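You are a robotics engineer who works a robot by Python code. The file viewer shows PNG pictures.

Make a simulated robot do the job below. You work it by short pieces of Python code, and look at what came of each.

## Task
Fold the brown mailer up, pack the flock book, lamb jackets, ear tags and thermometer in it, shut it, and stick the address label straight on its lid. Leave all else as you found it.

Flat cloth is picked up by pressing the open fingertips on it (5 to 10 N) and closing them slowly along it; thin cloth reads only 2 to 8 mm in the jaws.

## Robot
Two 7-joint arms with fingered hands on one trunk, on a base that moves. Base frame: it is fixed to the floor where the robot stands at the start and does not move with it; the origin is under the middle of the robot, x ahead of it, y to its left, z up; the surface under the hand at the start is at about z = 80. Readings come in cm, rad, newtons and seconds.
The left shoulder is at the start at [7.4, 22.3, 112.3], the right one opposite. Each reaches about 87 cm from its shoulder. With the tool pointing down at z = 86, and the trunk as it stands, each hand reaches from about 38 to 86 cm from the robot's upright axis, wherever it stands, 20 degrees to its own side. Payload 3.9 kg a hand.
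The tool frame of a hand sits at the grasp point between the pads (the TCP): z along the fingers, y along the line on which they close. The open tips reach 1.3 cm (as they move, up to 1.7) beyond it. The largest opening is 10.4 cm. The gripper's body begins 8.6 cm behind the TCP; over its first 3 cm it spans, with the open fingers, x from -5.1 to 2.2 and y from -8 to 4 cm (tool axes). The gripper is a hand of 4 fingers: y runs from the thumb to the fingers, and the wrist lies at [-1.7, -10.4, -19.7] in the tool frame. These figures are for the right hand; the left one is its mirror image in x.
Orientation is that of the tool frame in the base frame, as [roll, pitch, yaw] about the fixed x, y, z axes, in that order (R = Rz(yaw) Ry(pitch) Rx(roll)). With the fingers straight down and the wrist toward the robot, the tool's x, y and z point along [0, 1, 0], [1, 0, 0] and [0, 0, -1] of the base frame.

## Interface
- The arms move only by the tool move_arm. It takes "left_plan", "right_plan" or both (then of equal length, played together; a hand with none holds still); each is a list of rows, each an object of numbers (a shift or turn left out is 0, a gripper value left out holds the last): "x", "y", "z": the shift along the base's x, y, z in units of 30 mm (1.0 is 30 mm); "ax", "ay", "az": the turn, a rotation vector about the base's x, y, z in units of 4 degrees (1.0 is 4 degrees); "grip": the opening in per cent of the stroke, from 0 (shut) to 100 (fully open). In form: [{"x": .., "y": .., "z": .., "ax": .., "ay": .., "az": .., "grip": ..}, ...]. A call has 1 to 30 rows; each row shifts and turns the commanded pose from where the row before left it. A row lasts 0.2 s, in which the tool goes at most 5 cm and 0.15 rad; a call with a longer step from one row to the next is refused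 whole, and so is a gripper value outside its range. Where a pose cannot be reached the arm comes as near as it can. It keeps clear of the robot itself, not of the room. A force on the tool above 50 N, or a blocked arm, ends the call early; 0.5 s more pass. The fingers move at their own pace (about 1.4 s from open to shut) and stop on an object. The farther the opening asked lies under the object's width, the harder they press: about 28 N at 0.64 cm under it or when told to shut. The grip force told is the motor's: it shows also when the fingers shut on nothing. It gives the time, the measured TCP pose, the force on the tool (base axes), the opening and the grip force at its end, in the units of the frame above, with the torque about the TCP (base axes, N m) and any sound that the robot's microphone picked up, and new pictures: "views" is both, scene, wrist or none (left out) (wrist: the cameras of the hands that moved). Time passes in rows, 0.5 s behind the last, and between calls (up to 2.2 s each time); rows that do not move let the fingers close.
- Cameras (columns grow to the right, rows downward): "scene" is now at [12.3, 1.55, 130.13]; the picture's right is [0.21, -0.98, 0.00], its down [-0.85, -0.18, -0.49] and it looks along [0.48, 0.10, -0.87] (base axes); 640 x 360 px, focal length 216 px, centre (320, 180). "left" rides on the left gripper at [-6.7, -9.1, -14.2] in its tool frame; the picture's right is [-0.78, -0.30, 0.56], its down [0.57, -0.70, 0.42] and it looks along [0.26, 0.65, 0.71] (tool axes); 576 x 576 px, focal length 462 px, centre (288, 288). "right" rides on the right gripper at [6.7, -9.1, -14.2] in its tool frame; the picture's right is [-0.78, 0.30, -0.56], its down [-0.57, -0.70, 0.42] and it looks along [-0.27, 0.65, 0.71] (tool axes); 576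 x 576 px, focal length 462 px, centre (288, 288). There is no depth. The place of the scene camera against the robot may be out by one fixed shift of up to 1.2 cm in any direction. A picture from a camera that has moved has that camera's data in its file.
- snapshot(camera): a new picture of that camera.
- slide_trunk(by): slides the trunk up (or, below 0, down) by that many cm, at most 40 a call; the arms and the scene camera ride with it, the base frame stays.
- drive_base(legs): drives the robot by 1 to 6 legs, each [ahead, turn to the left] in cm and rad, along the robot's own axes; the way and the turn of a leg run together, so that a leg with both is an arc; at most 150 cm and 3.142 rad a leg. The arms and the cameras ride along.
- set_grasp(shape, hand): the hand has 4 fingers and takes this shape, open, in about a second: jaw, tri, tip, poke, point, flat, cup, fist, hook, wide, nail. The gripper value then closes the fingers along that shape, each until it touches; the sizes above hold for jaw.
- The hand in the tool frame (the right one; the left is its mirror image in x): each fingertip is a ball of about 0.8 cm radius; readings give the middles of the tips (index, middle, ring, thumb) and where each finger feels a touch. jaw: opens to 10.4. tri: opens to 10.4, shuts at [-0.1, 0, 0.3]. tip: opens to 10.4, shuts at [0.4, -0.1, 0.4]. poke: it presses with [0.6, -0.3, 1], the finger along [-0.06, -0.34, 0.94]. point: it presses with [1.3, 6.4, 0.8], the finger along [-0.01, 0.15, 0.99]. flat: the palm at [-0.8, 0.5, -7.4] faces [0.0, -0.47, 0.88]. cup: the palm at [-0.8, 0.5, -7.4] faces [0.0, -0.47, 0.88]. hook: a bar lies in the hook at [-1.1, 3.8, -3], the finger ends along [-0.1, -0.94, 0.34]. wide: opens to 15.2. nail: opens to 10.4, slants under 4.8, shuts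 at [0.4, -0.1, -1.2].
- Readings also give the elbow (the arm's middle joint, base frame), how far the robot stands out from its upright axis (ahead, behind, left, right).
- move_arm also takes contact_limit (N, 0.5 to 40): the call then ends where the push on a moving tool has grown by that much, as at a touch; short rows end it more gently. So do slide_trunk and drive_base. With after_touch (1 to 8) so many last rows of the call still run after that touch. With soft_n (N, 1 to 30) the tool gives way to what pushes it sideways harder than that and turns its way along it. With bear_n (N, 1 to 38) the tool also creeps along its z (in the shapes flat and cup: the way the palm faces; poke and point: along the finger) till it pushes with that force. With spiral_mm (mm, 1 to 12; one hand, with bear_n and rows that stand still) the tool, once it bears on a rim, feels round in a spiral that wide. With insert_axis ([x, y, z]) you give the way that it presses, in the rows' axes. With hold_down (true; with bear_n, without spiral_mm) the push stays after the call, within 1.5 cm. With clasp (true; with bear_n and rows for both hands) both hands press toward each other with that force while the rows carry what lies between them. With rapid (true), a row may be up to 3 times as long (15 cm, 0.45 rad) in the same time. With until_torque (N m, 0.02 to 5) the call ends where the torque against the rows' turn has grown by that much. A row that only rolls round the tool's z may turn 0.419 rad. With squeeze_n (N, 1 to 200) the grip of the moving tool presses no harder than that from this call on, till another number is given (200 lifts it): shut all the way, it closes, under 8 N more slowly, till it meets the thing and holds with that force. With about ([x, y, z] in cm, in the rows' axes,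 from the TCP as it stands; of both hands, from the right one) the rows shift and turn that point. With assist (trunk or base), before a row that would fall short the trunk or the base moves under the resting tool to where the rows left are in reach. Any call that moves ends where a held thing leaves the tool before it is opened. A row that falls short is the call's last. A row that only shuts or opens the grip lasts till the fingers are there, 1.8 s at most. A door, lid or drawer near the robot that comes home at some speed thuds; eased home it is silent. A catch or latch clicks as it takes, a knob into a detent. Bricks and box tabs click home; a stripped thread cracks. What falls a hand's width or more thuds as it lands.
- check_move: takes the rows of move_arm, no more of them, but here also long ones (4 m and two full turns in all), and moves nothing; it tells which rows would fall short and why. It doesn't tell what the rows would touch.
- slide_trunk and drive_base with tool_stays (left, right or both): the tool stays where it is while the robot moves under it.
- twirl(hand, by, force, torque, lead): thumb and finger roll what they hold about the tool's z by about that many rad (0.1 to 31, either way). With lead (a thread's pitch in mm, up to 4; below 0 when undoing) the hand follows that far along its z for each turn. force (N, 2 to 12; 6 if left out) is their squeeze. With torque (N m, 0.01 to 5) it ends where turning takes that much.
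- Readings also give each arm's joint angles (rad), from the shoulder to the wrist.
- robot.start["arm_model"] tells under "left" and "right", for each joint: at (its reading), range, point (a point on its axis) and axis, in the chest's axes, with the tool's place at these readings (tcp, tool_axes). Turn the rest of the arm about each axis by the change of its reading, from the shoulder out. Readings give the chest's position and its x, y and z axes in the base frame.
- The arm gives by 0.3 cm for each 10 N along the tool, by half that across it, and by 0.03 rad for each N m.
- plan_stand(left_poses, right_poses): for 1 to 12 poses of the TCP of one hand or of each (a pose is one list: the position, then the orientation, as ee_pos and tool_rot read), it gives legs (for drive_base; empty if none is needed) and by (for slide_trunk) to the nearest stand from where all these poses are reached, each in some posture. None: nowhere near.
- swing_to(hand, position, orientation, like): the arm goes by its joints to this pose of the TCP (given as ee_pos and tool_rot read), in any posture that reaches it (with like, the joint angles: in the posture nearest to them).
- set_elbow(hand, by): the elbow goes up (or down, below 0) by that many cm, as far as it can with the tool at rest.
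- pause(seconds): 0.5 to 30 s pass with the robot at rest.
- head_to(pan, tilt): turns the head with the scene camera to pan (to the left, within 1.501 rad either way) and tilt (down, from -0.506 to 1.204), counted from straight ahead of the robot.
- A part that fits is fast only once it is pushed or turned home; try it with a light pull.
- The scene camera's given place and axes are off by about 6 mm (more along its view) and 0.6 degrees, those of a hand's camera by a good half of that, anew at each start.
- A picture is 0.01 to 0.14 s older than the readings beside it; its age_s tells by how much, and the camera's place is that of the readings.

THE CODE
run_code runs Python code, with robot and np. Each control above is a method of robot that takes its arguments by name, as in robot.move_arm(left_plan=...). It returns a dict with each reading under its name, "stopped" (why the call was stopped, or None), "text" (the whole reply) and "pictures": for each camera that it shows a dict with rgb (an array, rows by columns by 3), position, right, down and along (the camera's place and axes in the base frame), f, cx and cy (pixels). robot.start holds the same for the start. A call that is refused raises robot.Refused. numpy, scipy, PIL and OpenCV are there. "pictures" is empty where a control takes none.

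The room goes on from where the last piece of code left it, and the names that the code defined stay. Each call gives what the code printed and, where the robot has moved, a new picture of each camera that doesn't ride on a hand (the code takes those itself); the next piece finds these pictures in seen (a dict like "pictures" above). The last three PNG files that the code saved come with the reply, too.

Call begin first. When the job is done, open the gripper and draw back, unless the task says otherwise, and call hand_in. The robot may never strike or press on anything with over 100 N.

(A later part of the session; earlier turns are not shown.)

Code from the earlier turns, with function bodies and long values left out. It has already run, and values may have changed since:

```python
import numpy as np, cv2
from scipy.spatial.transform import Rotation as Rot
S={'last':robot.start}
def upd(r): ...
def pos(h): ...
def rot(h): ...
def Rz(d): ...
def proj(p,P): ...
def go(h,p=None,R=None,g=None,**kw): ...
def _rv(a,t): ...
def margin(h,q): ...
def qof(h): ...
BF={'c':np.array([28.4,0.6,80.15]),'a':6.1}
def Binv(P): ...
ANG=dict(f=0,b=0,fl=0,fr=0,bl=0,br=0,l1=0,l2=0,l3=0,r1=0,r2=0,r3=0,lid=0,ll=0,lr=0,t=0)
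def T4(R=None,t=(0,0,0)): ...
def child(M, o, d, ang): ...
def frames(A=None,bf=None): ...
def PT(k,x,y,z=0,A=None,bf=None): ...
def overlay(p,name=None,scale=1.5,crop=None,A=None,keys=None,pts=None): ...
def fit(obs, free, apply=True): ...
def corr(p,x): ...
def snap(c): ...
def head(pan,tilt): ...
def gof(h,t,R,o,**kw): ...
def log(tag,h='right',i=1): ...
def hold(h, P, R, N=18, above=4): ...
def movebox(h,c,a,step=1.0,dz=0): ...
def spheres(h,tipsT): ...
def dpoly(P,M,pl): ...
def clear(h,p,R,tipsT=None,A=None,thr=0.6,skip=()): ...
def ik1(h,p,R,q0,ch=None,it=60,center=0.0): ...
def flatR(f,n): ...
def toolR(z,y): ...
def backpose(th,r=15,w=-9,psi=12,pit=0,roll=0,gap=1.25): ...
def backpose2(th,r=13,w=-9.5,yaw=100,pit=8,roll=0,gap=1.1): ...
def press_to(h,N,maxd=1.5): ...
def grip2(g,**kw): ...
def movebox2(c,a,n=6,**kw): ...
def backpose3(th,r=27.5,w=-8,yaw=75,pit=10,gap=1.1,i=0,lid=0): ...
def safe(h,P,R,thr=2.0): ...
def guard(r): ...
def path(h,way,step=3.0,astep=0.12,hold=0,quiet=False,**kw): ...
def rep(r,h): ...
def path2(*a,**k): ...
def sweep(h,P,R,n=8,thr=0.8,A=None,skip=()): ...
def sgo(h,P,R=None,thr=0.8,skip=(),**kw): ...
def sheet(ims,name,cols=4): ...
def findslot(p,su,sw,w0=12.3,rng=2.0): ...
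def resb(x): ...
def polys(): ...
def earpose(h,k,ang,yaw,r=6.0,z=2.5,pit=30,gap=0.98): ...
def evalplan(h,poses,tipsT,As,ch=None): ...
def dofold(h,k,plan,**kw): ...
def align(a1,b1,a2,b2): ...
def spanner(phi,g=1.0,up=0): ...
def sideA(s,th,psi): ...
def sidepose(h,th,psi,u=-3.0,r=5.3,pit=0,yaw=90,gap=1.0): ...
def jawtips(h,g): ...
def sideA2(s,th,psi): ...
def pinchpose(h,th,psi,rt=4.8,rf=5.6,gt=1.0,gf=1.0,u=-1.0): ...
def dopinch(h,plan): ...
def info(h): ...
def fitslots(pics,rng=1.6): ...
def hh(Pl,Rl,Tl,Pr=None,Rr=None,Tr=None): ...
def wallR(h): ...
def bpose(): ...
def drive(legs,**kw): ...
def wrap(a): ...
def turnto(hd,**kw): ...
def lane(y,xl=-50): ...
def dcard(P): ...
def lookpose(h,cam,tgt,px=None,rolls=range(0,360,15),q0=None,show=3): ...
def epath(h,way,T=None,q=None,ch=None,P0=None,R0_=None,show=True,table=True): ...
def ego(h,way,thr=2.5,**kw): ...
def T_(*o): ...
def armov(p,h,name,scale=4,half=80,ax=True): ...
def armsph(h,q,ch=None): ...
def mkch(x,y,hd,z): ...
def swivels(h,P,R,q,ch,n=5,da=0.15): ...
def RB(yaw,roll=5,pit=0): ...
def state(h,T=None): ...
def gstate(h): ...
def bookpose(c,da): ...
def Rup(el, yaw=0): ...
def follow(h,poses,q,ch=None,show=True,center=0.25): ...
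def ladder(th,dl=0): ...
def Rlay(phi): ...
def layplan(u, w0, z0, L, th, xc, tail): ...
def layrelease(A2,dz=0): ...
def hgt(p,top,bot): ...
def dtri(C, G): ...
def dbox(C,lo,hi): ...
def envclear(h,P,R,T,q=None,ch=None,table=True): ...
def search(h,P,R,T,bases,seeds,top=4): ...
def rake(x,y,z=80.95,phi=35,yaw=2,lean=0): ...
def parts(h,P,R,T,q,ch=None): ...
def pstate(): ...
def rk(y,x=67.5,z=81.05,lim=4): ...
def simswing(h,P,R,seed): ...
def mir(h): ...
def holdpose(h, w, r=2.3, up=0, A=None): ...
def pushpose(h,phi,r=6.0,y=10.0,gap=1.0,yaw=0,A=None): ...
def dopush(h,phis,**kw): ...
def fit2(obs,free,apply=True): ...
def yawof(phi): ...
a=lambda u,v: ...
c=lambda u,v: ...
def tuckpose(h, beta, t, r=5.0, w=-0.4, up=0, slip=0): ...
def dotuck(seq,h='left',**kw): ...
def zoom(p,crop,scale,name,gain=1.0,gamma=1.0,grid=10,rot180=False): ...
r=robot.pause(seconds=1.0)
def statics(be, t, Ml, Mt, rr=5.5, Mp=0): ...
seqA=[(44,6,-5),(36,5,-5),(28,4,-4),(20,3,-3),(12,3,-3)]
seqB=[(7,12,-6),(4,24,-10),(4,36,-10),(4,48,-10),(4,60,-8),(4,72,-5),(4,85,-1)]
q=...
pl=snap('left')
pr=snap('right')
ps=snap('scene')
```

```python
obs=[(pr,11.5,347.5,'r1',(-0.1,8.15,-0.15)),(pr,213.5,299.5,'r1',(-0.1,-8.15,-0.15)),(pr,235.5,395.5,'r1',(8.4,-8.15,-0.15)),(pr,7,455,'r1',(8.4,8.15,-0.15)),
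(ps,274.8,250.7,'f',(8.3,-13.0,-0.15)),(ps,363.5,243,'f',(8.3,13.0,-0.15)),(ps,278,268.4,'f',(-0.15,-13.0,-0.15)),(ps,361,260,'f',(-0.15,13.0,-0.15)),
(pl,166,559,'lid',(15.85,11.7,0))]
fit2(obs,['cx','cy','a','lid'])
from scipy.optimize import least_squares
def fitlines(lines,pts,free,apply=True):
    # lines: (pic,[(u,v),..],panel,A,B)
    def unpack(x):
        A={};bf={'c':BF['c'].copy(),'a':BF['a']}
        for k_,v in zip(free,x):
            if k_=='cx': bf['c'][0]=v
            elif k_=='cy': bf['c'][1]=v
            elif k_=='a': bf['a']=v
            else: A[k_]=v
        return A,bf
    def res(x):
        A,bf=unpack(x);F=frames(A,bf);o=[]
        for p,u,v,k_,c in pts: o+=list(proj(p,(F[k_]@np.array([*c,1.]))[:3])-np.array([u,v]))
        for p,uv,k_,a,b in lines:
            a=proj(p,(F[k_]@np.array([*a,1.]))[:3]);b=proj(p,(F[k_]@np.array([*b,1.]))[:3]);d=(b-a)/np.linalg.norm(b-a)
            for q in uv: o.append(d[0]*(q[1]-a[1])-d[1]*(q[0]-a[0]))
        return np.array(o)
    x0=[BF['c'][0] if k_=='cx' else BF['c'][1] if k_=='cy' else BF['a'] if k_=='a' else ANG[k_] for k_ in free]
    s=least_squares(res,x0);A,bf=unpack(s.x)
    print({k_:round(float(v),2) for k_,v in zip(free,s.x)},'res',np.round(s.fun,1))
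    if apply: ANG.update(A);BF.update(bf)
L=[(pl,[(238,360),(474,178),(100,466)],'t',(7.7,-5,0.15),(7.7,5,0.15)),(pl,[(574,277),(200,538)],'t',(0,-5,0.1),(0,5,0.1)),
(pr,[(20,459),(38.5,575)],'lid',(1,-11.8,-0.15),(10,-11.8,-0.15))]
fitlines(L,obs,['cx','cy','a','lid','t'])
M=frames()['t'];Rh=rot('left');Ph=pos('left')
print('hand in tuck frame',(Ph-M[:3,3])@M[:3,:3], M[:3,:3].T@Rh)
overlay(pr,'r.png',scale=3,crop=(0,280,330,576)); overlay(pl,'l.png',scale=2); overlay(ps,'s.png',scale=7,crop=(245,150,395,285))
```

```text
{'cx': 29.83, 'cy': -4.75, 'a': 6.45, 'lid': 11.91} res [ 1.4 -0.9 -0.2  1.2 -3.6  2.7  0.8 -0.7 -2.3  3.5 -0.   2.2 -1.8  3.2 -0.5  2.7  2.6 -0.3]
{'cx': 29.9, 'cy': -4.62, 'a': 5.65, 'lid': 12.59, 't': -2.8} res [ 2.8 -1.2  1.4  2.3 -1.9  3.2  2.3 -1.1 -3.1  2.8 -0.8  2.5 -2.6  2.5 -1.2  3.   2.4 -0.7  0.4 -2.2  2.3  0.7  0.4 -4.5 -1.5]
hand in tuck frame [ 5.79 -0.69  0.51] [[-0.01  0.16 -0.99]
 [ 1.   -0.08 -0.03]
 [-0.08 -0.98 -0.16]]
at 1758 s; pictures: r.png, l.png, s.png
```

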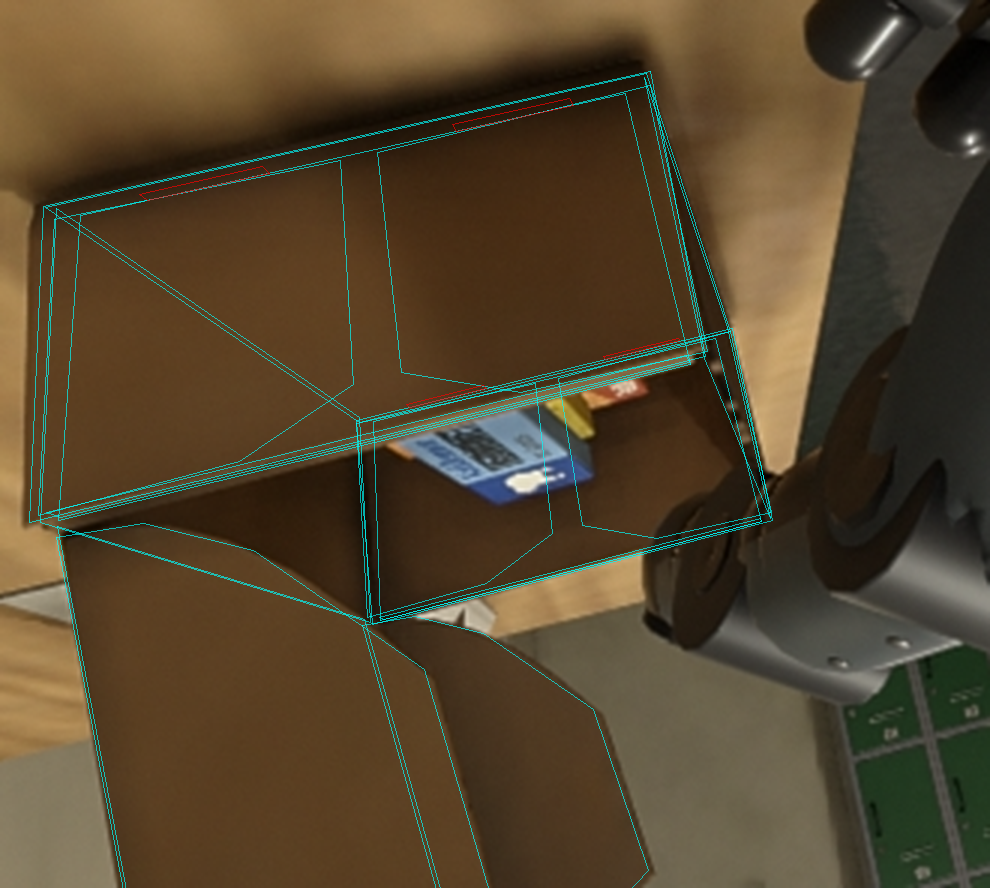

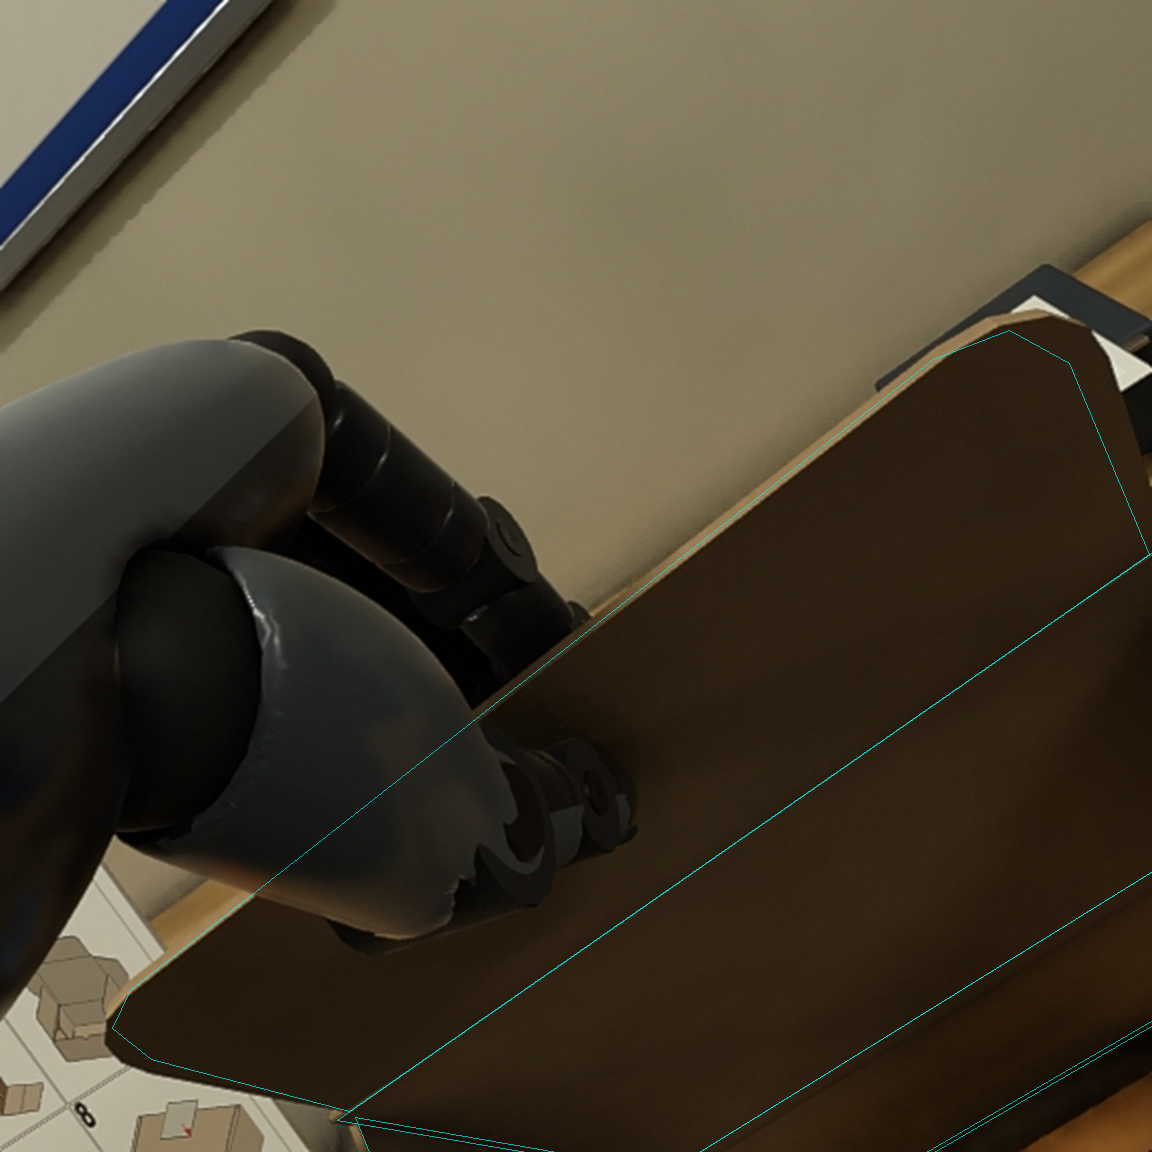

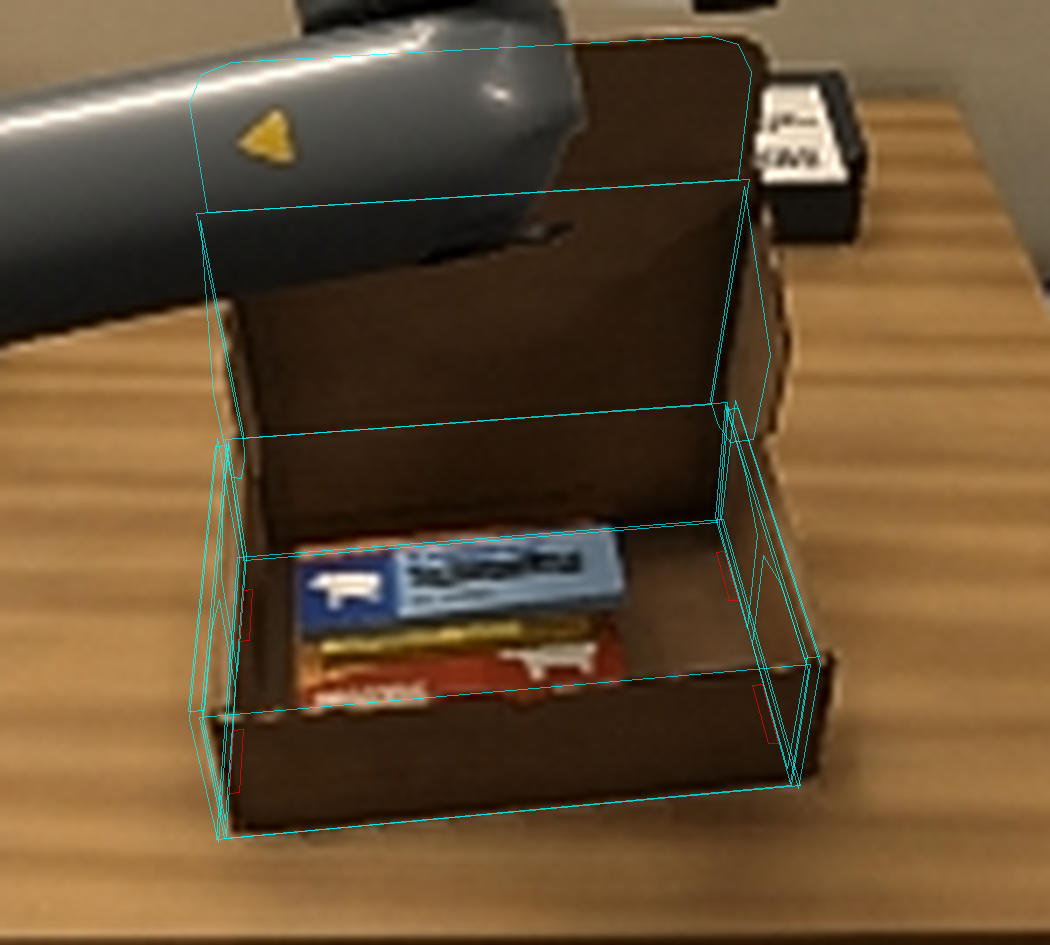

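```python
BF['c'][:2]=[29.95,-4.8];BF['a']=5.4
def tuckpose2(beta,t,r=5.45,w=-0.5,lead=8,twist=-0.075):
    P,R=tuckpose('left',beta,t,r=r,w=w,slip=0)
    c=P+R@np.array([0,0,0.35])
    R=R@_rv(np.array([0,0,1.]),twist)
    R=_rv(Rz(BF['a'])[:,1],np.radians(-lead))@R
    return c-R@np.array([0,0,0.35]),R
for tw in (-0.075,0.075):
    P,R=tuckpose2(12.3,0,twist=tw,lead=6); print(tw,P-pos('left'),np.degrees(Rot.from_matrix(R@rot('left').T).as_rotvec()))
for t,Mt in [(15,.11),(30,.22),(42,.3),(60,.25),(85,.22)]:
    for be in [0,5,10,15,20,25]:
        F,sl,uc=statics(be,t,(be-20)*0.0065,Mt); print(t,be,np.round(F,1),round(sl,2),round(uc,1),end=' | ')
    print()
```

```text
-0.075 [-0.04 -0.01 -0.03] [-1.37 -0.47  8.67]
0.075 [-0.04 -0.01 -0.03] [ 1.3  -0.32  0.5 ]
15 0 [  1.5 -13.4] 0.09 8.0 | 15 5 [  2.4 -12.5] 0.14 8.2 | 15 10 [  3.1 -11.5] 0.2 8.4 | 15 15 [  3.7 -10.5] 0.25 8.5 | 15 20 [ 4.2 -9.5] 0.31 8.6 | 15 25 [ 4.5 -8.5] 0.35 8.6 | 
30 0 [  2.2 -11.8] 0.14 8.3 | 30 5 [  3.  -11.3] 0.19 8.5 | 30 10 [  3.7 -10.6] 0.25 8.7 | 30 15 [  4.3 -10. ] 0.3 8.9 | 30 20 [ 4.9 -9.3] 0.36 9.0 | 30 25 [ 5.3 -8.6] 0.42 9.1 | 
42 0 [  2.7 -11.2] 0.18 8.6 | 42 5 [  3.5 -10.7] 0.23 8.8 | 42 10 [  4.1 -10.1] 0.29 9.0 | 42 15 [ 4.7 -9.6] 0.34 9.2 | 42 20 [ 5.3 -9. ] 0.4 9.3 | 42 25 [ 5.8 -8.4] 0.46 9.4 | 
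60 0 [ 2.4 -6.6] 0.22 8.5 | 60 5 [ 2.8 -6.3] 0.26 8.5 | 60 10 [ 3.1 -6. ] 0.3 8.4 | 60 15 [ 3.3 -5.6] 0.34 8.3 | 60 20 [ 3.6 -5.2] 0.38 8.2 | 60 25 [ 3.8 -4.9] 0.42 8.0 | 
85 0 [ 2.2 -4.2] 0.26 8.4 | 85 5 [ 2.4 -4. ] 0.29 8.1 | 85 10 [ 2.5 -3.8] 0.31 7.9 | 85 15 [ 2.6 -3.6] 0.34 7.6 | 85 20 [ 2.7 -3.4] 0.36 7.2 | 85 25 [ 2.8 -3.2] 0.38 6.9 |
at 1758 s; pictures: none, as the robot has not moved
```

```python
def dotuck2(seq,**kw):
    for be,t,ld in seq:
        P,R=tuckpose2(be,t,lead=ld,twist=0.075,**kw); go('left',P,R,step=0.5,astep=0.05,hold=3,quiet=True); r=S['last']
        print((be,t,ld),Binv(pos('left')),np.round(np.array(r['left_mean force'])@Rz(BF['a']),1),r['left_wrist_torque'],r['left_gripper_force'],r['stopped'],[l for l in r['text'].split('\n') if 'heard' in l]); ANG.update(lid=be+1,t=t)
dotuck2([(12,3,16),(10,10,16),(7,20,16),(5,30,16)])
pl=snap('left');pr=snap('right');ps=snap('scene')
overlay(pr,'r.png',scale=3,crop=(0,280,330,576)); overlay(pl,'l.png',scale=2); overlay(ps,'s.png',scale=7,crop=(245,150,395,285))
```

```text
(12, 3, 16) [ 3.6  -0.51 29.41] [-0.  -0.1  0. ] [-0.06, 0.06, -0.02] 24.4 None []
(10, 10, 16) [ 3.34 -0.4  29.19] [-0.2  0.2  0.1] [-0.04, 0.19, -0.02] 24.9 None []
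(7, 20, 16) [ 3.8  -0.48 29.2 ] [-0.4  0.2  0. ] [-0.05, 0.22, 0.02] 25.0 None []
(5, 30, 16) [ 3.45 -0.63 28.8 ] [-0.7  0.  -0.1] [0.01, 0.23, 0.01] 25.1 None []
at 1763 s; pictures: scene, r.png, l.png, s.png
```

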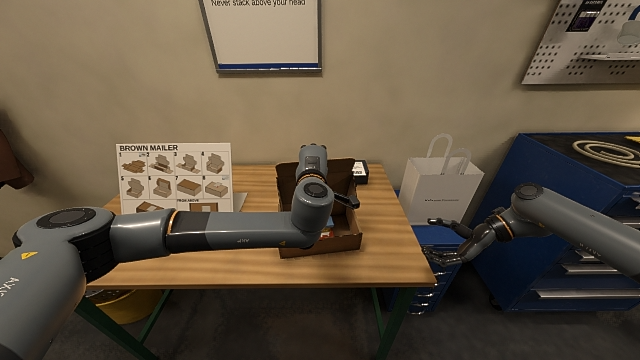

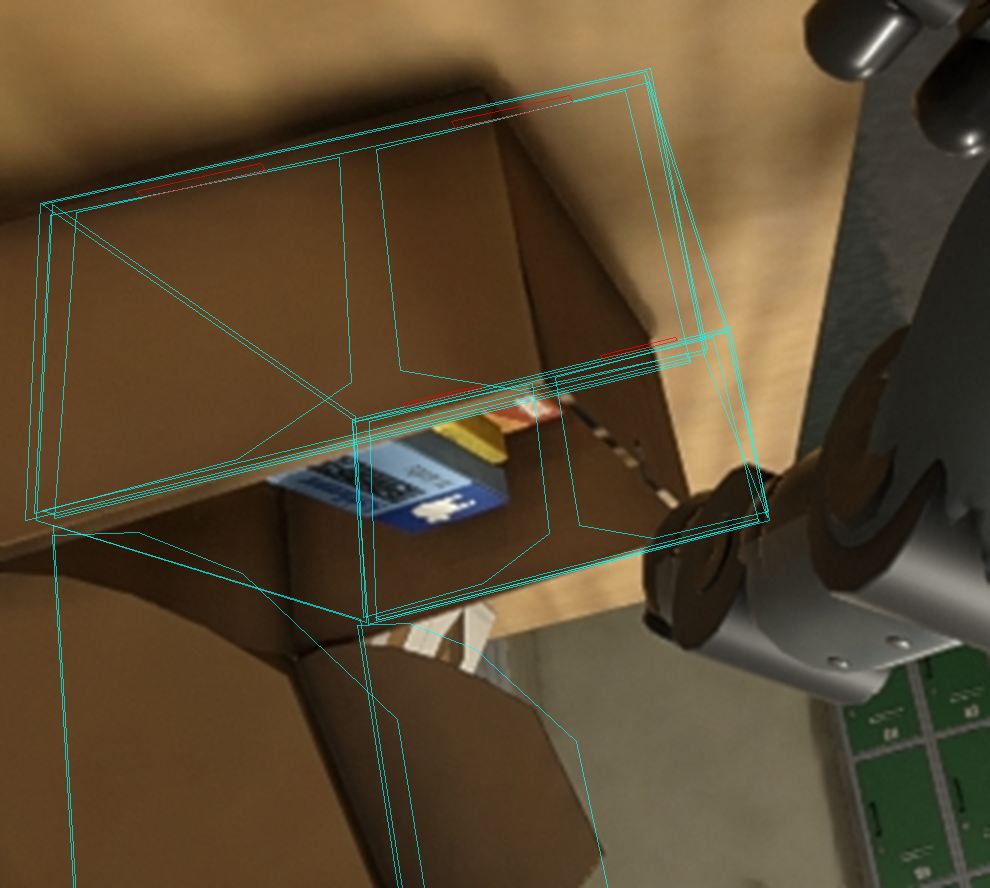

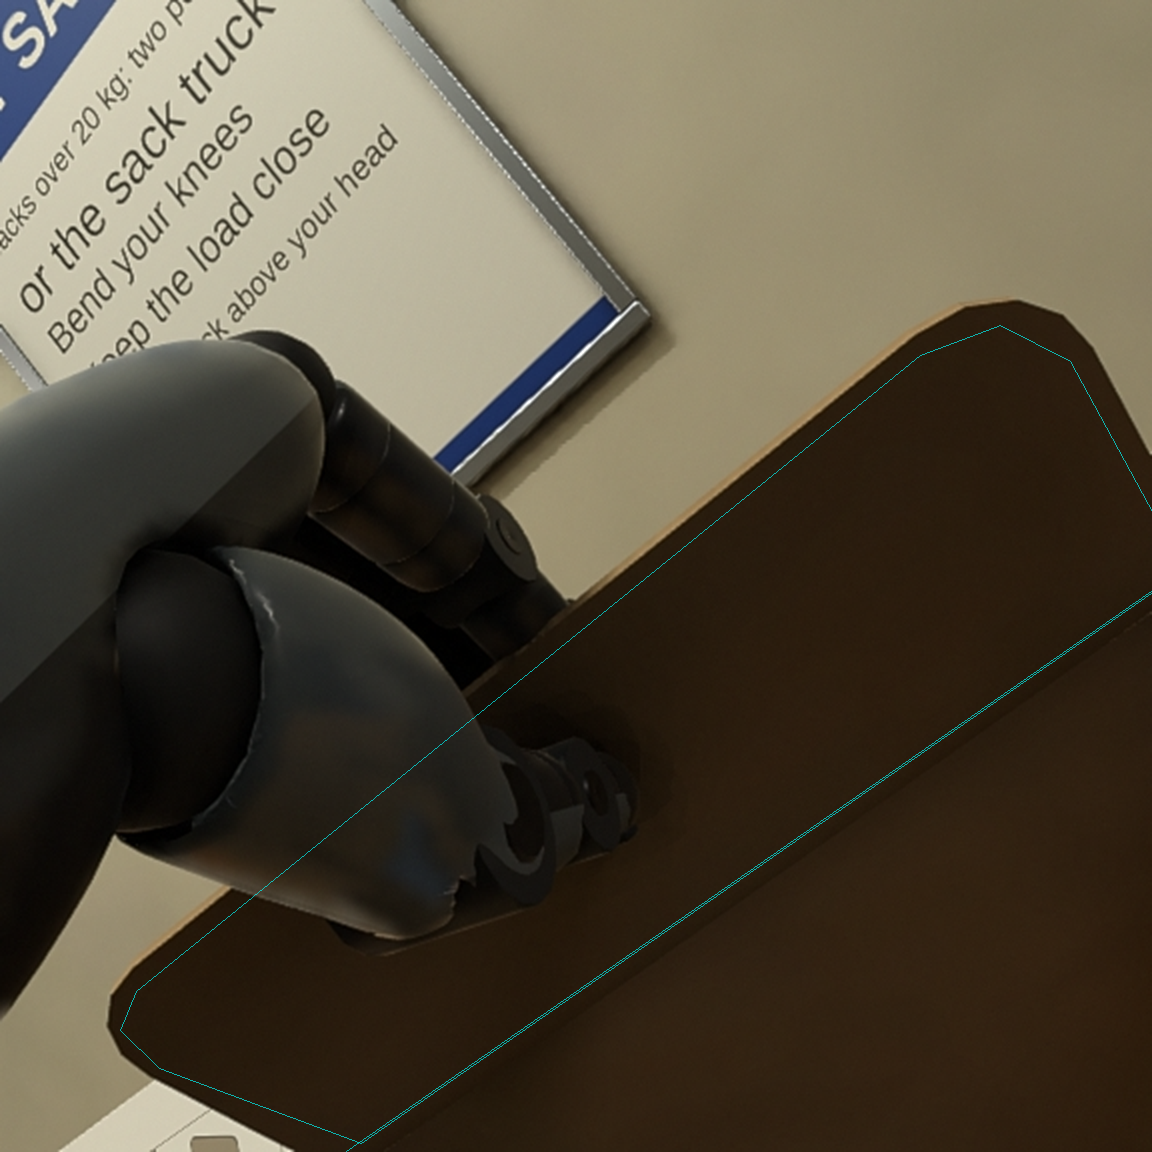

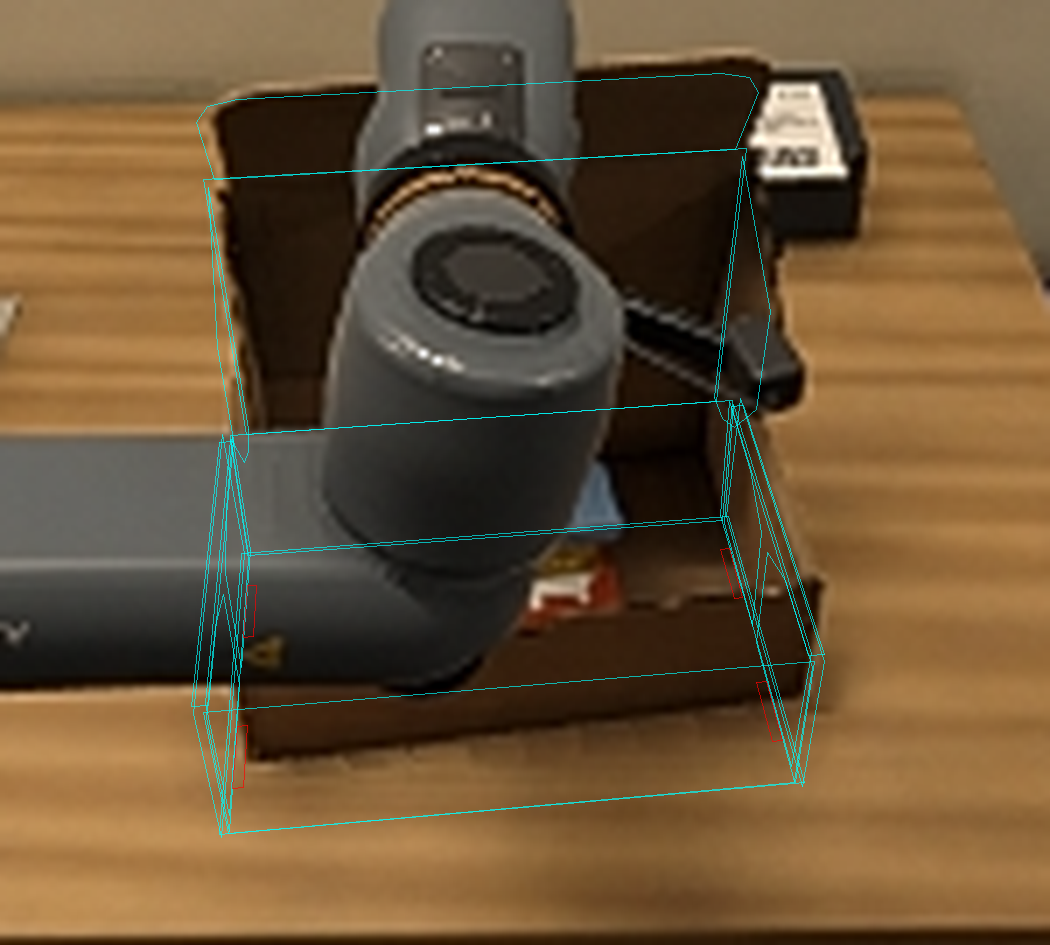

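```python
zoom(pr,(0,280,300,576),4,'r.png',gamma=0.6)
zoom(ps,(255,145,385,280),8,'s.png',gamma=0.6)
zoom(pl,(0,100,576,576),2,'l.png',gamma=0.6,grid=20)
print(Binv(pos('left')),np.degrees(np.arccos(-rot('left')[2,2])))
```

```text
[ 3.45 -0.63 28.8 ] 50.81673187082775
at 1763 s; pictures: r.png, s.png, l.png
```

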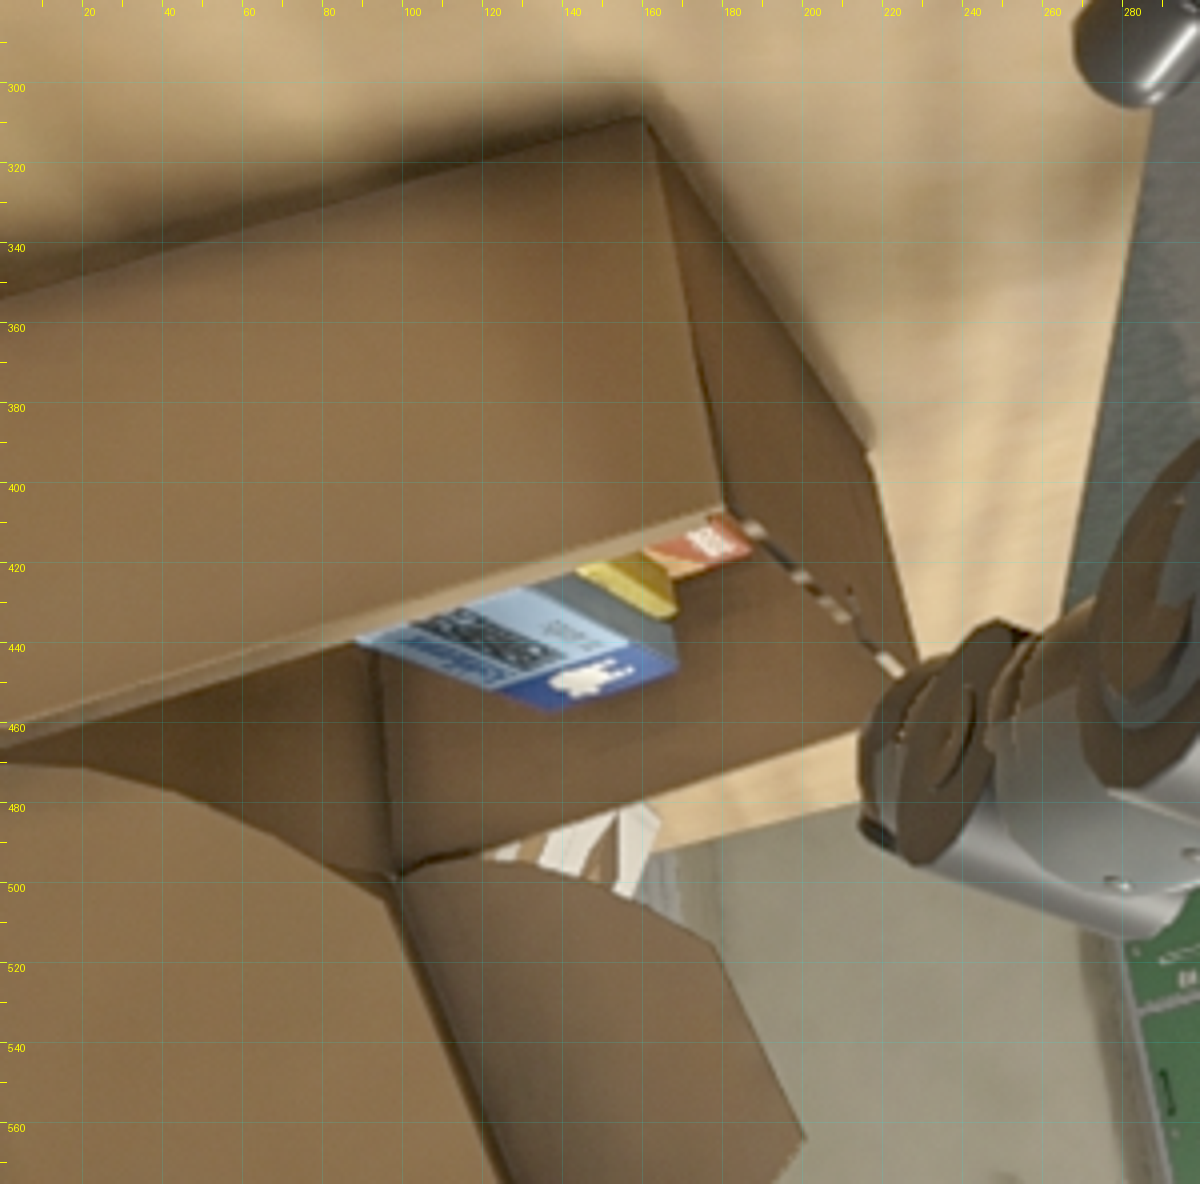

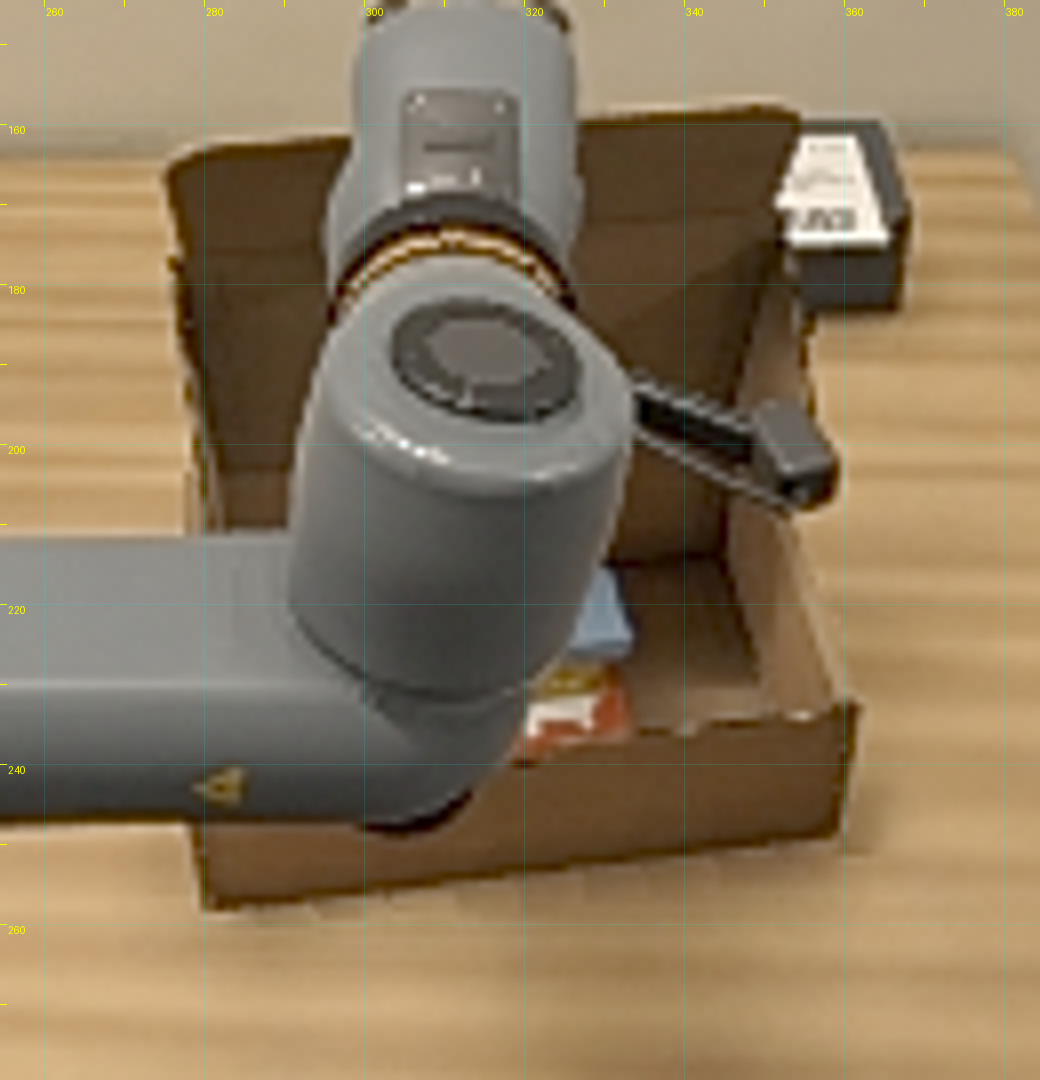

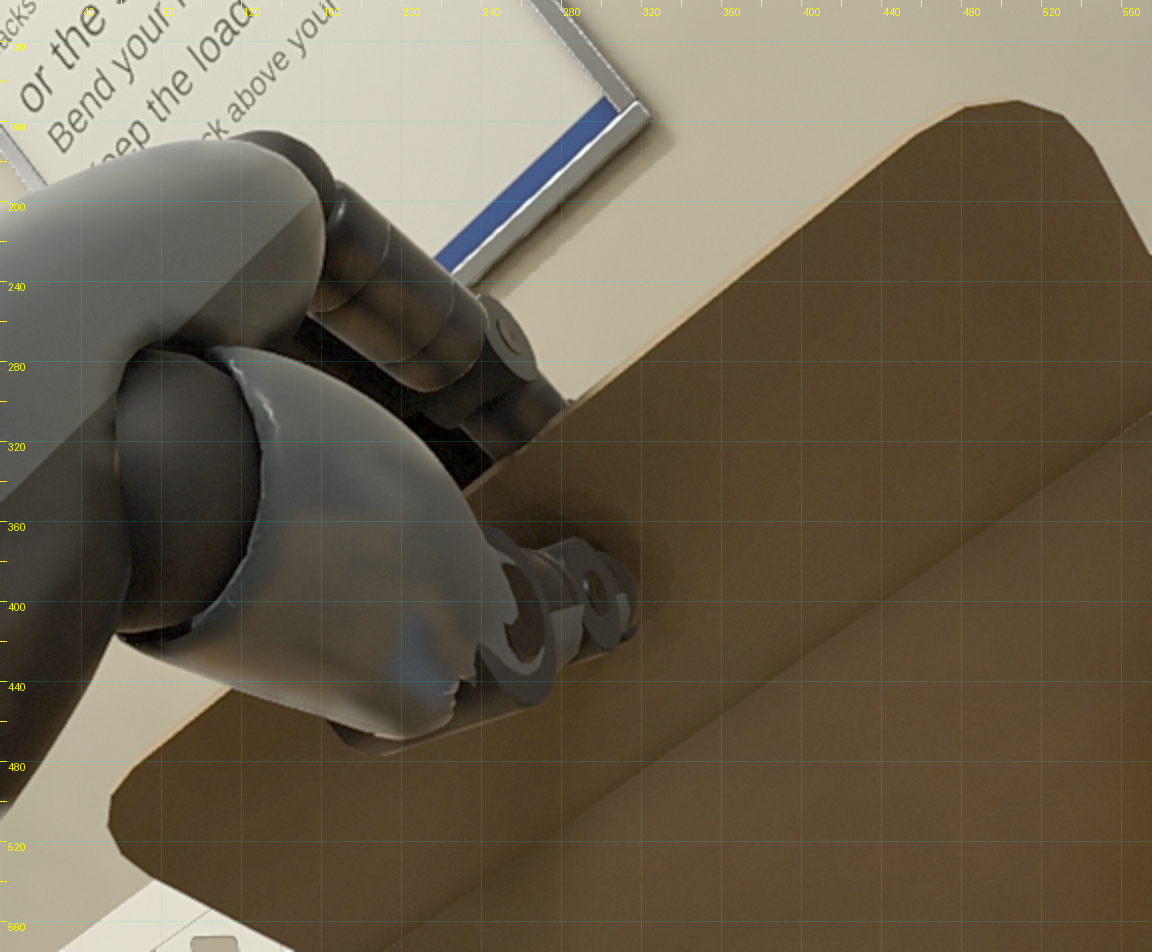

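```python
def fitgen(lines,pts,free,apply=False,x0d=None):
    def unpack(x):
        A={};bf={'c':BF['c'].copy(),'a':BF['a']};ex={'pit':0,'rol':0,'dz':0}
        for k_,v in zip(free,x):
            if k_=='cx': bf['c'][0]=v
            elif k_=='cy': bf['c'][1]=v
            elif k_=='a': bf['a']=v
            elif k_ in ex: ex[k_]=v
            else: A[k_]=v
        return A,bf,ex
    def res(x):
        A,bf,ex=unpack(x);F=frames(A,bf);o=[]
        Rb=Rz(bf['a']);Rt=_rv(Rb[:,1],np.radians(ex['pit']))@_rv(Rb[:,0],np.radians(ex['rol']))
        W=lambda k_,c:bf['c']+Rt@((F[k_]@np.array([*c,1.]))[:3]-bf['c'])+np.array([0,0,ex['dz']])
        for p,u,v,k_,c in pts: o+=list(proj(p,W(k_,c))-np.array([u,v]))
        for p,uv,k_,a,b in lines:
            a=proj(p,W(k_,a));b=proj(p,W(k_,b));d=(b-a)/np.linalg.norm(b-a)
            for q in uv: o.append(d[0]*(q[1]-a[1])-d[1]*(q[0]-a[0]))
        return np.array(o)
    x0=[(x0d or {}).get(k_, BF['c'][0] if k_=='cx' else BF['c'][1] if k_=='cy' else BF['a'] if k_=='a' else ANG.get(k_,0)) for k_ in free]
    s=least_squares(res,x0);A,bf,ex=unpack(s.x)
    print({k_:round(float(v),2) for k_,v in zip(free,s.x)},'res',np.round(s.fun,1))
    if apply: ANG.update(A);BF.update(bf)
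obs=[(pr,161,308.5,'r1',(-0.1,-8.15,-0.15)),(pr,181,406,'r1',(8.4,-8.15,-0.15)),(pr,217,392,'f',(-0.15,-13,-0.15)),(pr,97,500,'lid',(0,11.9,0.1)),
(ps,361.8,232.5,'f',(8.3,13.0,-0.15)),(ps,280,258.3,'f',(-0.15,-13.0,-0.15)),(ps,359.3,248.5,'f',(-0.15,13.0,-0.15)),(ps,276.3,177,'lid',(15.85,11.7,0))]
L=[(pr,[(0,354),(80,330.5)],'r1',(-0.1,-8,-0.15),(-0.1,8,-0.15)),(pr,[(0,460),(90,433)],'r1',(8.4,-8,-0.15),(8.4,8,-0.15)),
(pl,[(232,347),(456,169),(90,465)],'t',(7.7,-5,0.15),(7.7,5,0.15)),(pl,[(574,305),(240,542)],'t',(0,-5,0.1),(0,5,0.1))]
fitgen(L,obs,['cx','cy','a','lid','t','pit','dz'],x0d={'cx':34,'lid':20,'t':10})
fitgen(L,obs,['cx','cy','a','lid','t'],x0d={'cx':34,'lid':20,'t':10},apply=True)
M=frames()['t'];Rh=rot('left');Ph=pos('left')
print('hand in tuck frame',(Ph-M[:3,3])@M[:3,:3], M[:3,:3].T@Rh)
overlay(pr,'r.png',scale=3,crop=(0,280,330,576)); overlay(pl,'l.png',scale=2); overlay(ps,'s.png',scale=7,crop=(245,150,395,285))
```

```text
{'cx': 33.79, 'cy': -4.84, 'a': 7.54, 'lid': 17.74, 't': 7.59, 'pit': -3.0, 'dz': 0.3} res [-0.  -1.3 -1.2  0.4  0.8  0.1 -1.6 -0.5  0.5  2.4 -1.   2.4 -0.1  2.7 -1.3  0.6 -1.  -0.3  1.8  1.1  1.9 -2.1  0.5  0.  -0.1]
{'cx': 33.57, 'cy': -4.43, 'a': 7.75, 'lid': 17.15, 't': 1.98} res [ 3.2  1.7 -3.8  4.6  3.3  1.5 -2.3 -6.1 -1.   1.5 -2.3  2.9 -1.2  2.9 -2.5 -0.2 -4.4 -0.1 -3.8  0.   1.9 -2.1  0.4 -0.1  0.2]
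hand in tuck frame [ 6.29 -0.64  2.26] [[ 0.03  0.54 -0.84]
 [ 0.99 -0.1  -0.03]
 [-0.1  -0.84 -0.54]]
at 1763 s; pictures: r.png, l.png, s.png
```

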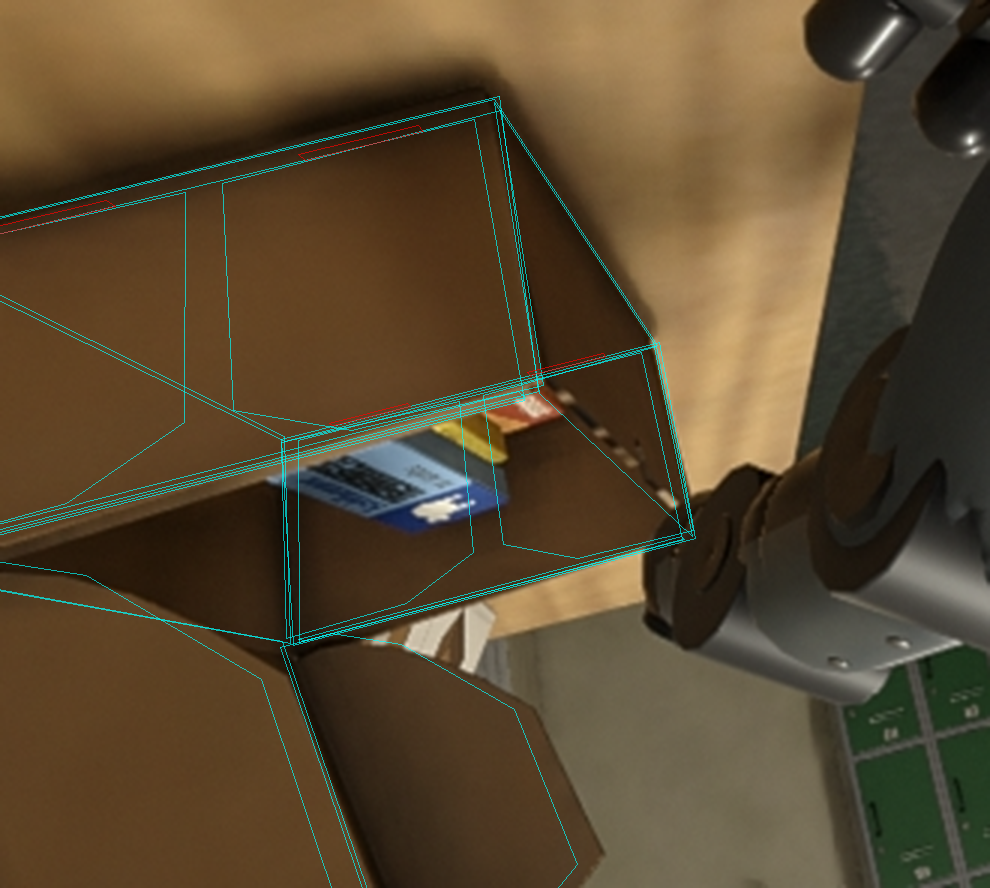

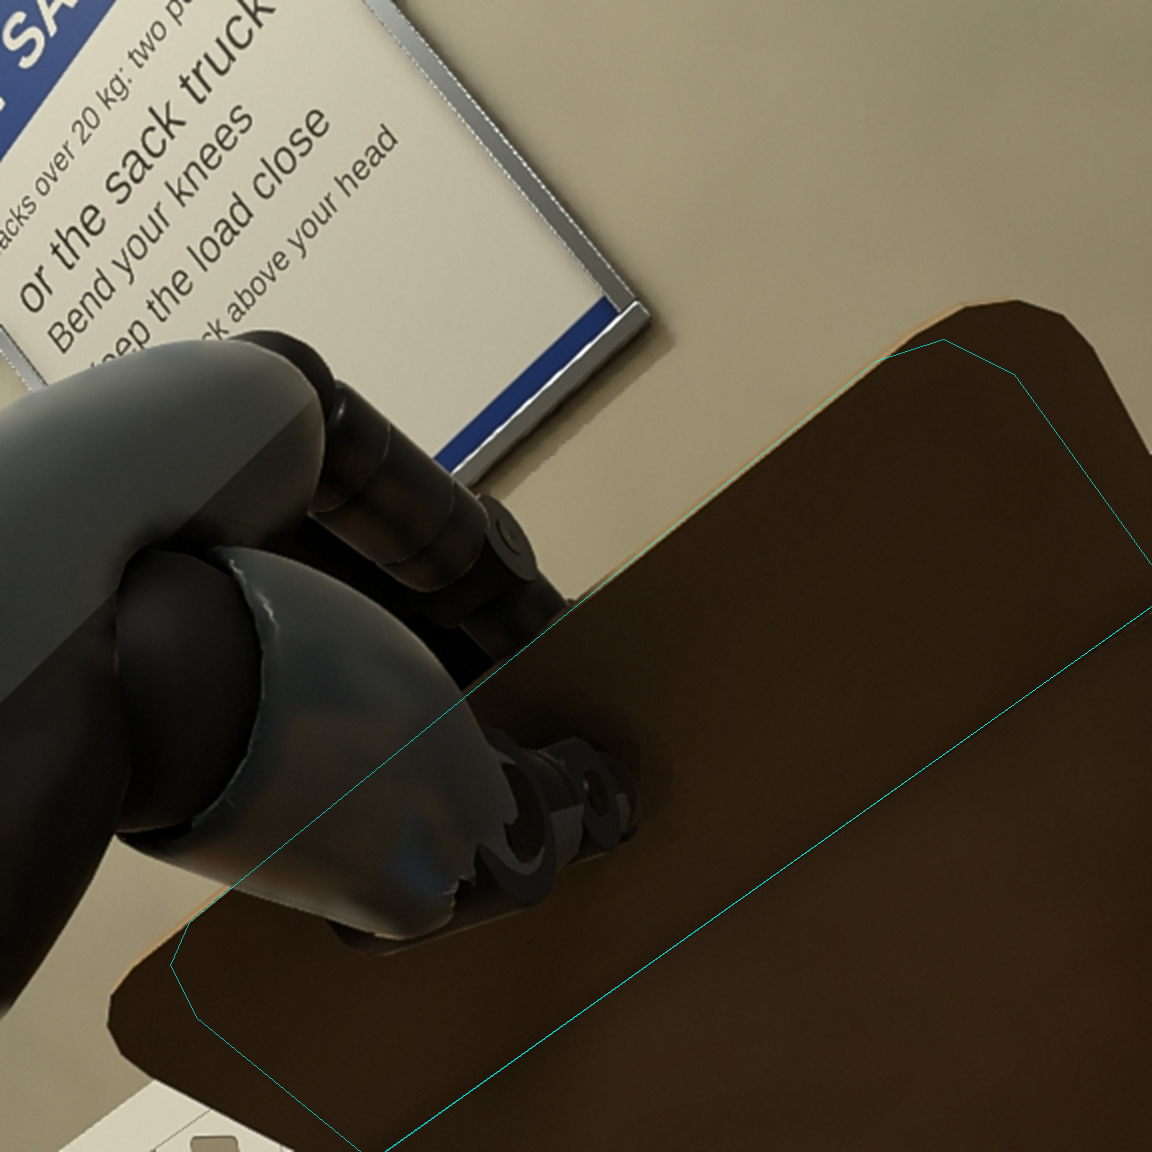

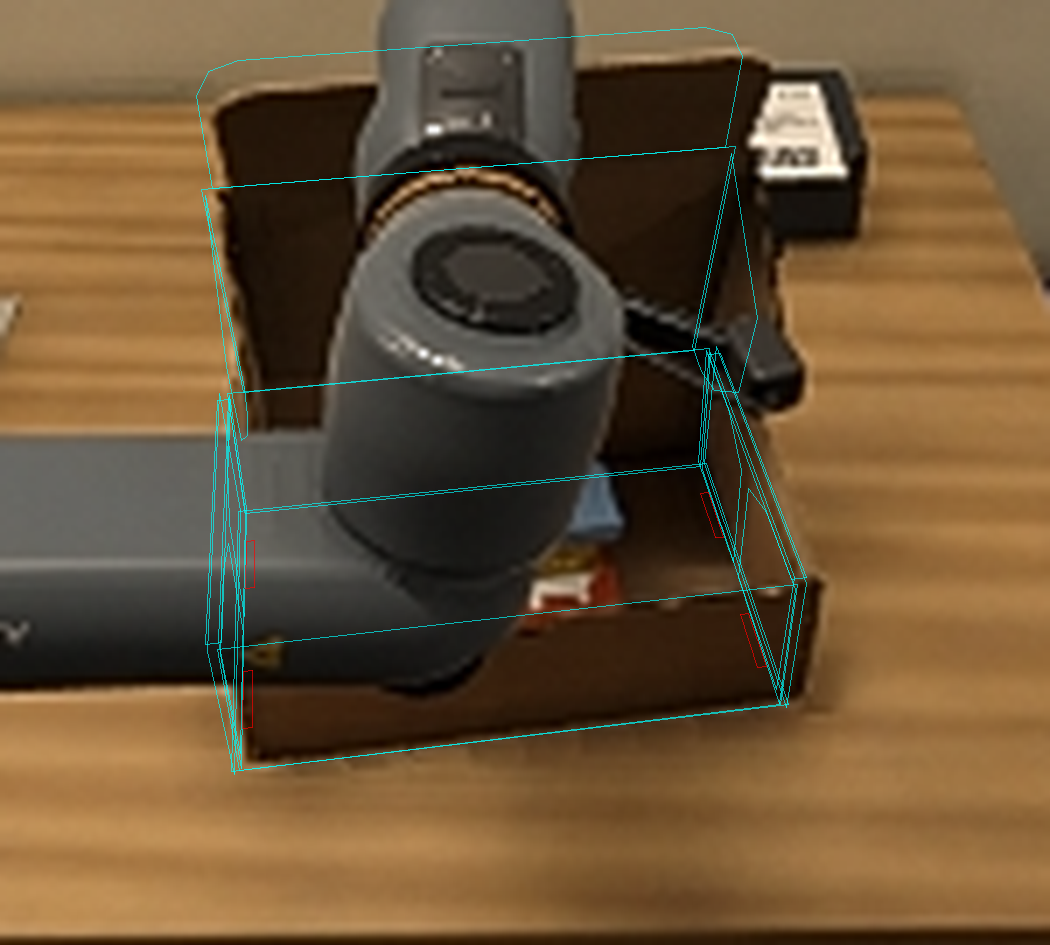

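```python
BF['c'][:2]=[33.7,-4.85];BF['a']=7.0
dotuck2([(18,6,16),(17,3,10),(16,1,6)],r=5.25)
pl=snap('left');pr=snap('right');ps=snap('scene')
overlay(pr,'r.png',scale=3,crop=(0,280,330,576)); overlay(pl,'l.png',scale=2); overlay(ps,'s.png',scale=7,crop=(245,150,395,285))
```

```text
(18, 6, 16) [ 1.11 -0.4  28.46] [0.2 0.3 0. ] [-0.01, 0.07, -0.01] 25.2 None []
(17, 3, 10) [ 1.64 -0.58 28.7 ] [ 0.3 -0.5  0.1] [-0.04, 0.02, -0.05] 25.0 None []
(16, 1, 6) [ 2.38 -0.43 28.73] [ 0.5  0.1 -0.4] [-0.02, -0.03, -0.01] 25.2 None []
at 1767 s; pictures: scene, r.png, l.png, s.png
```

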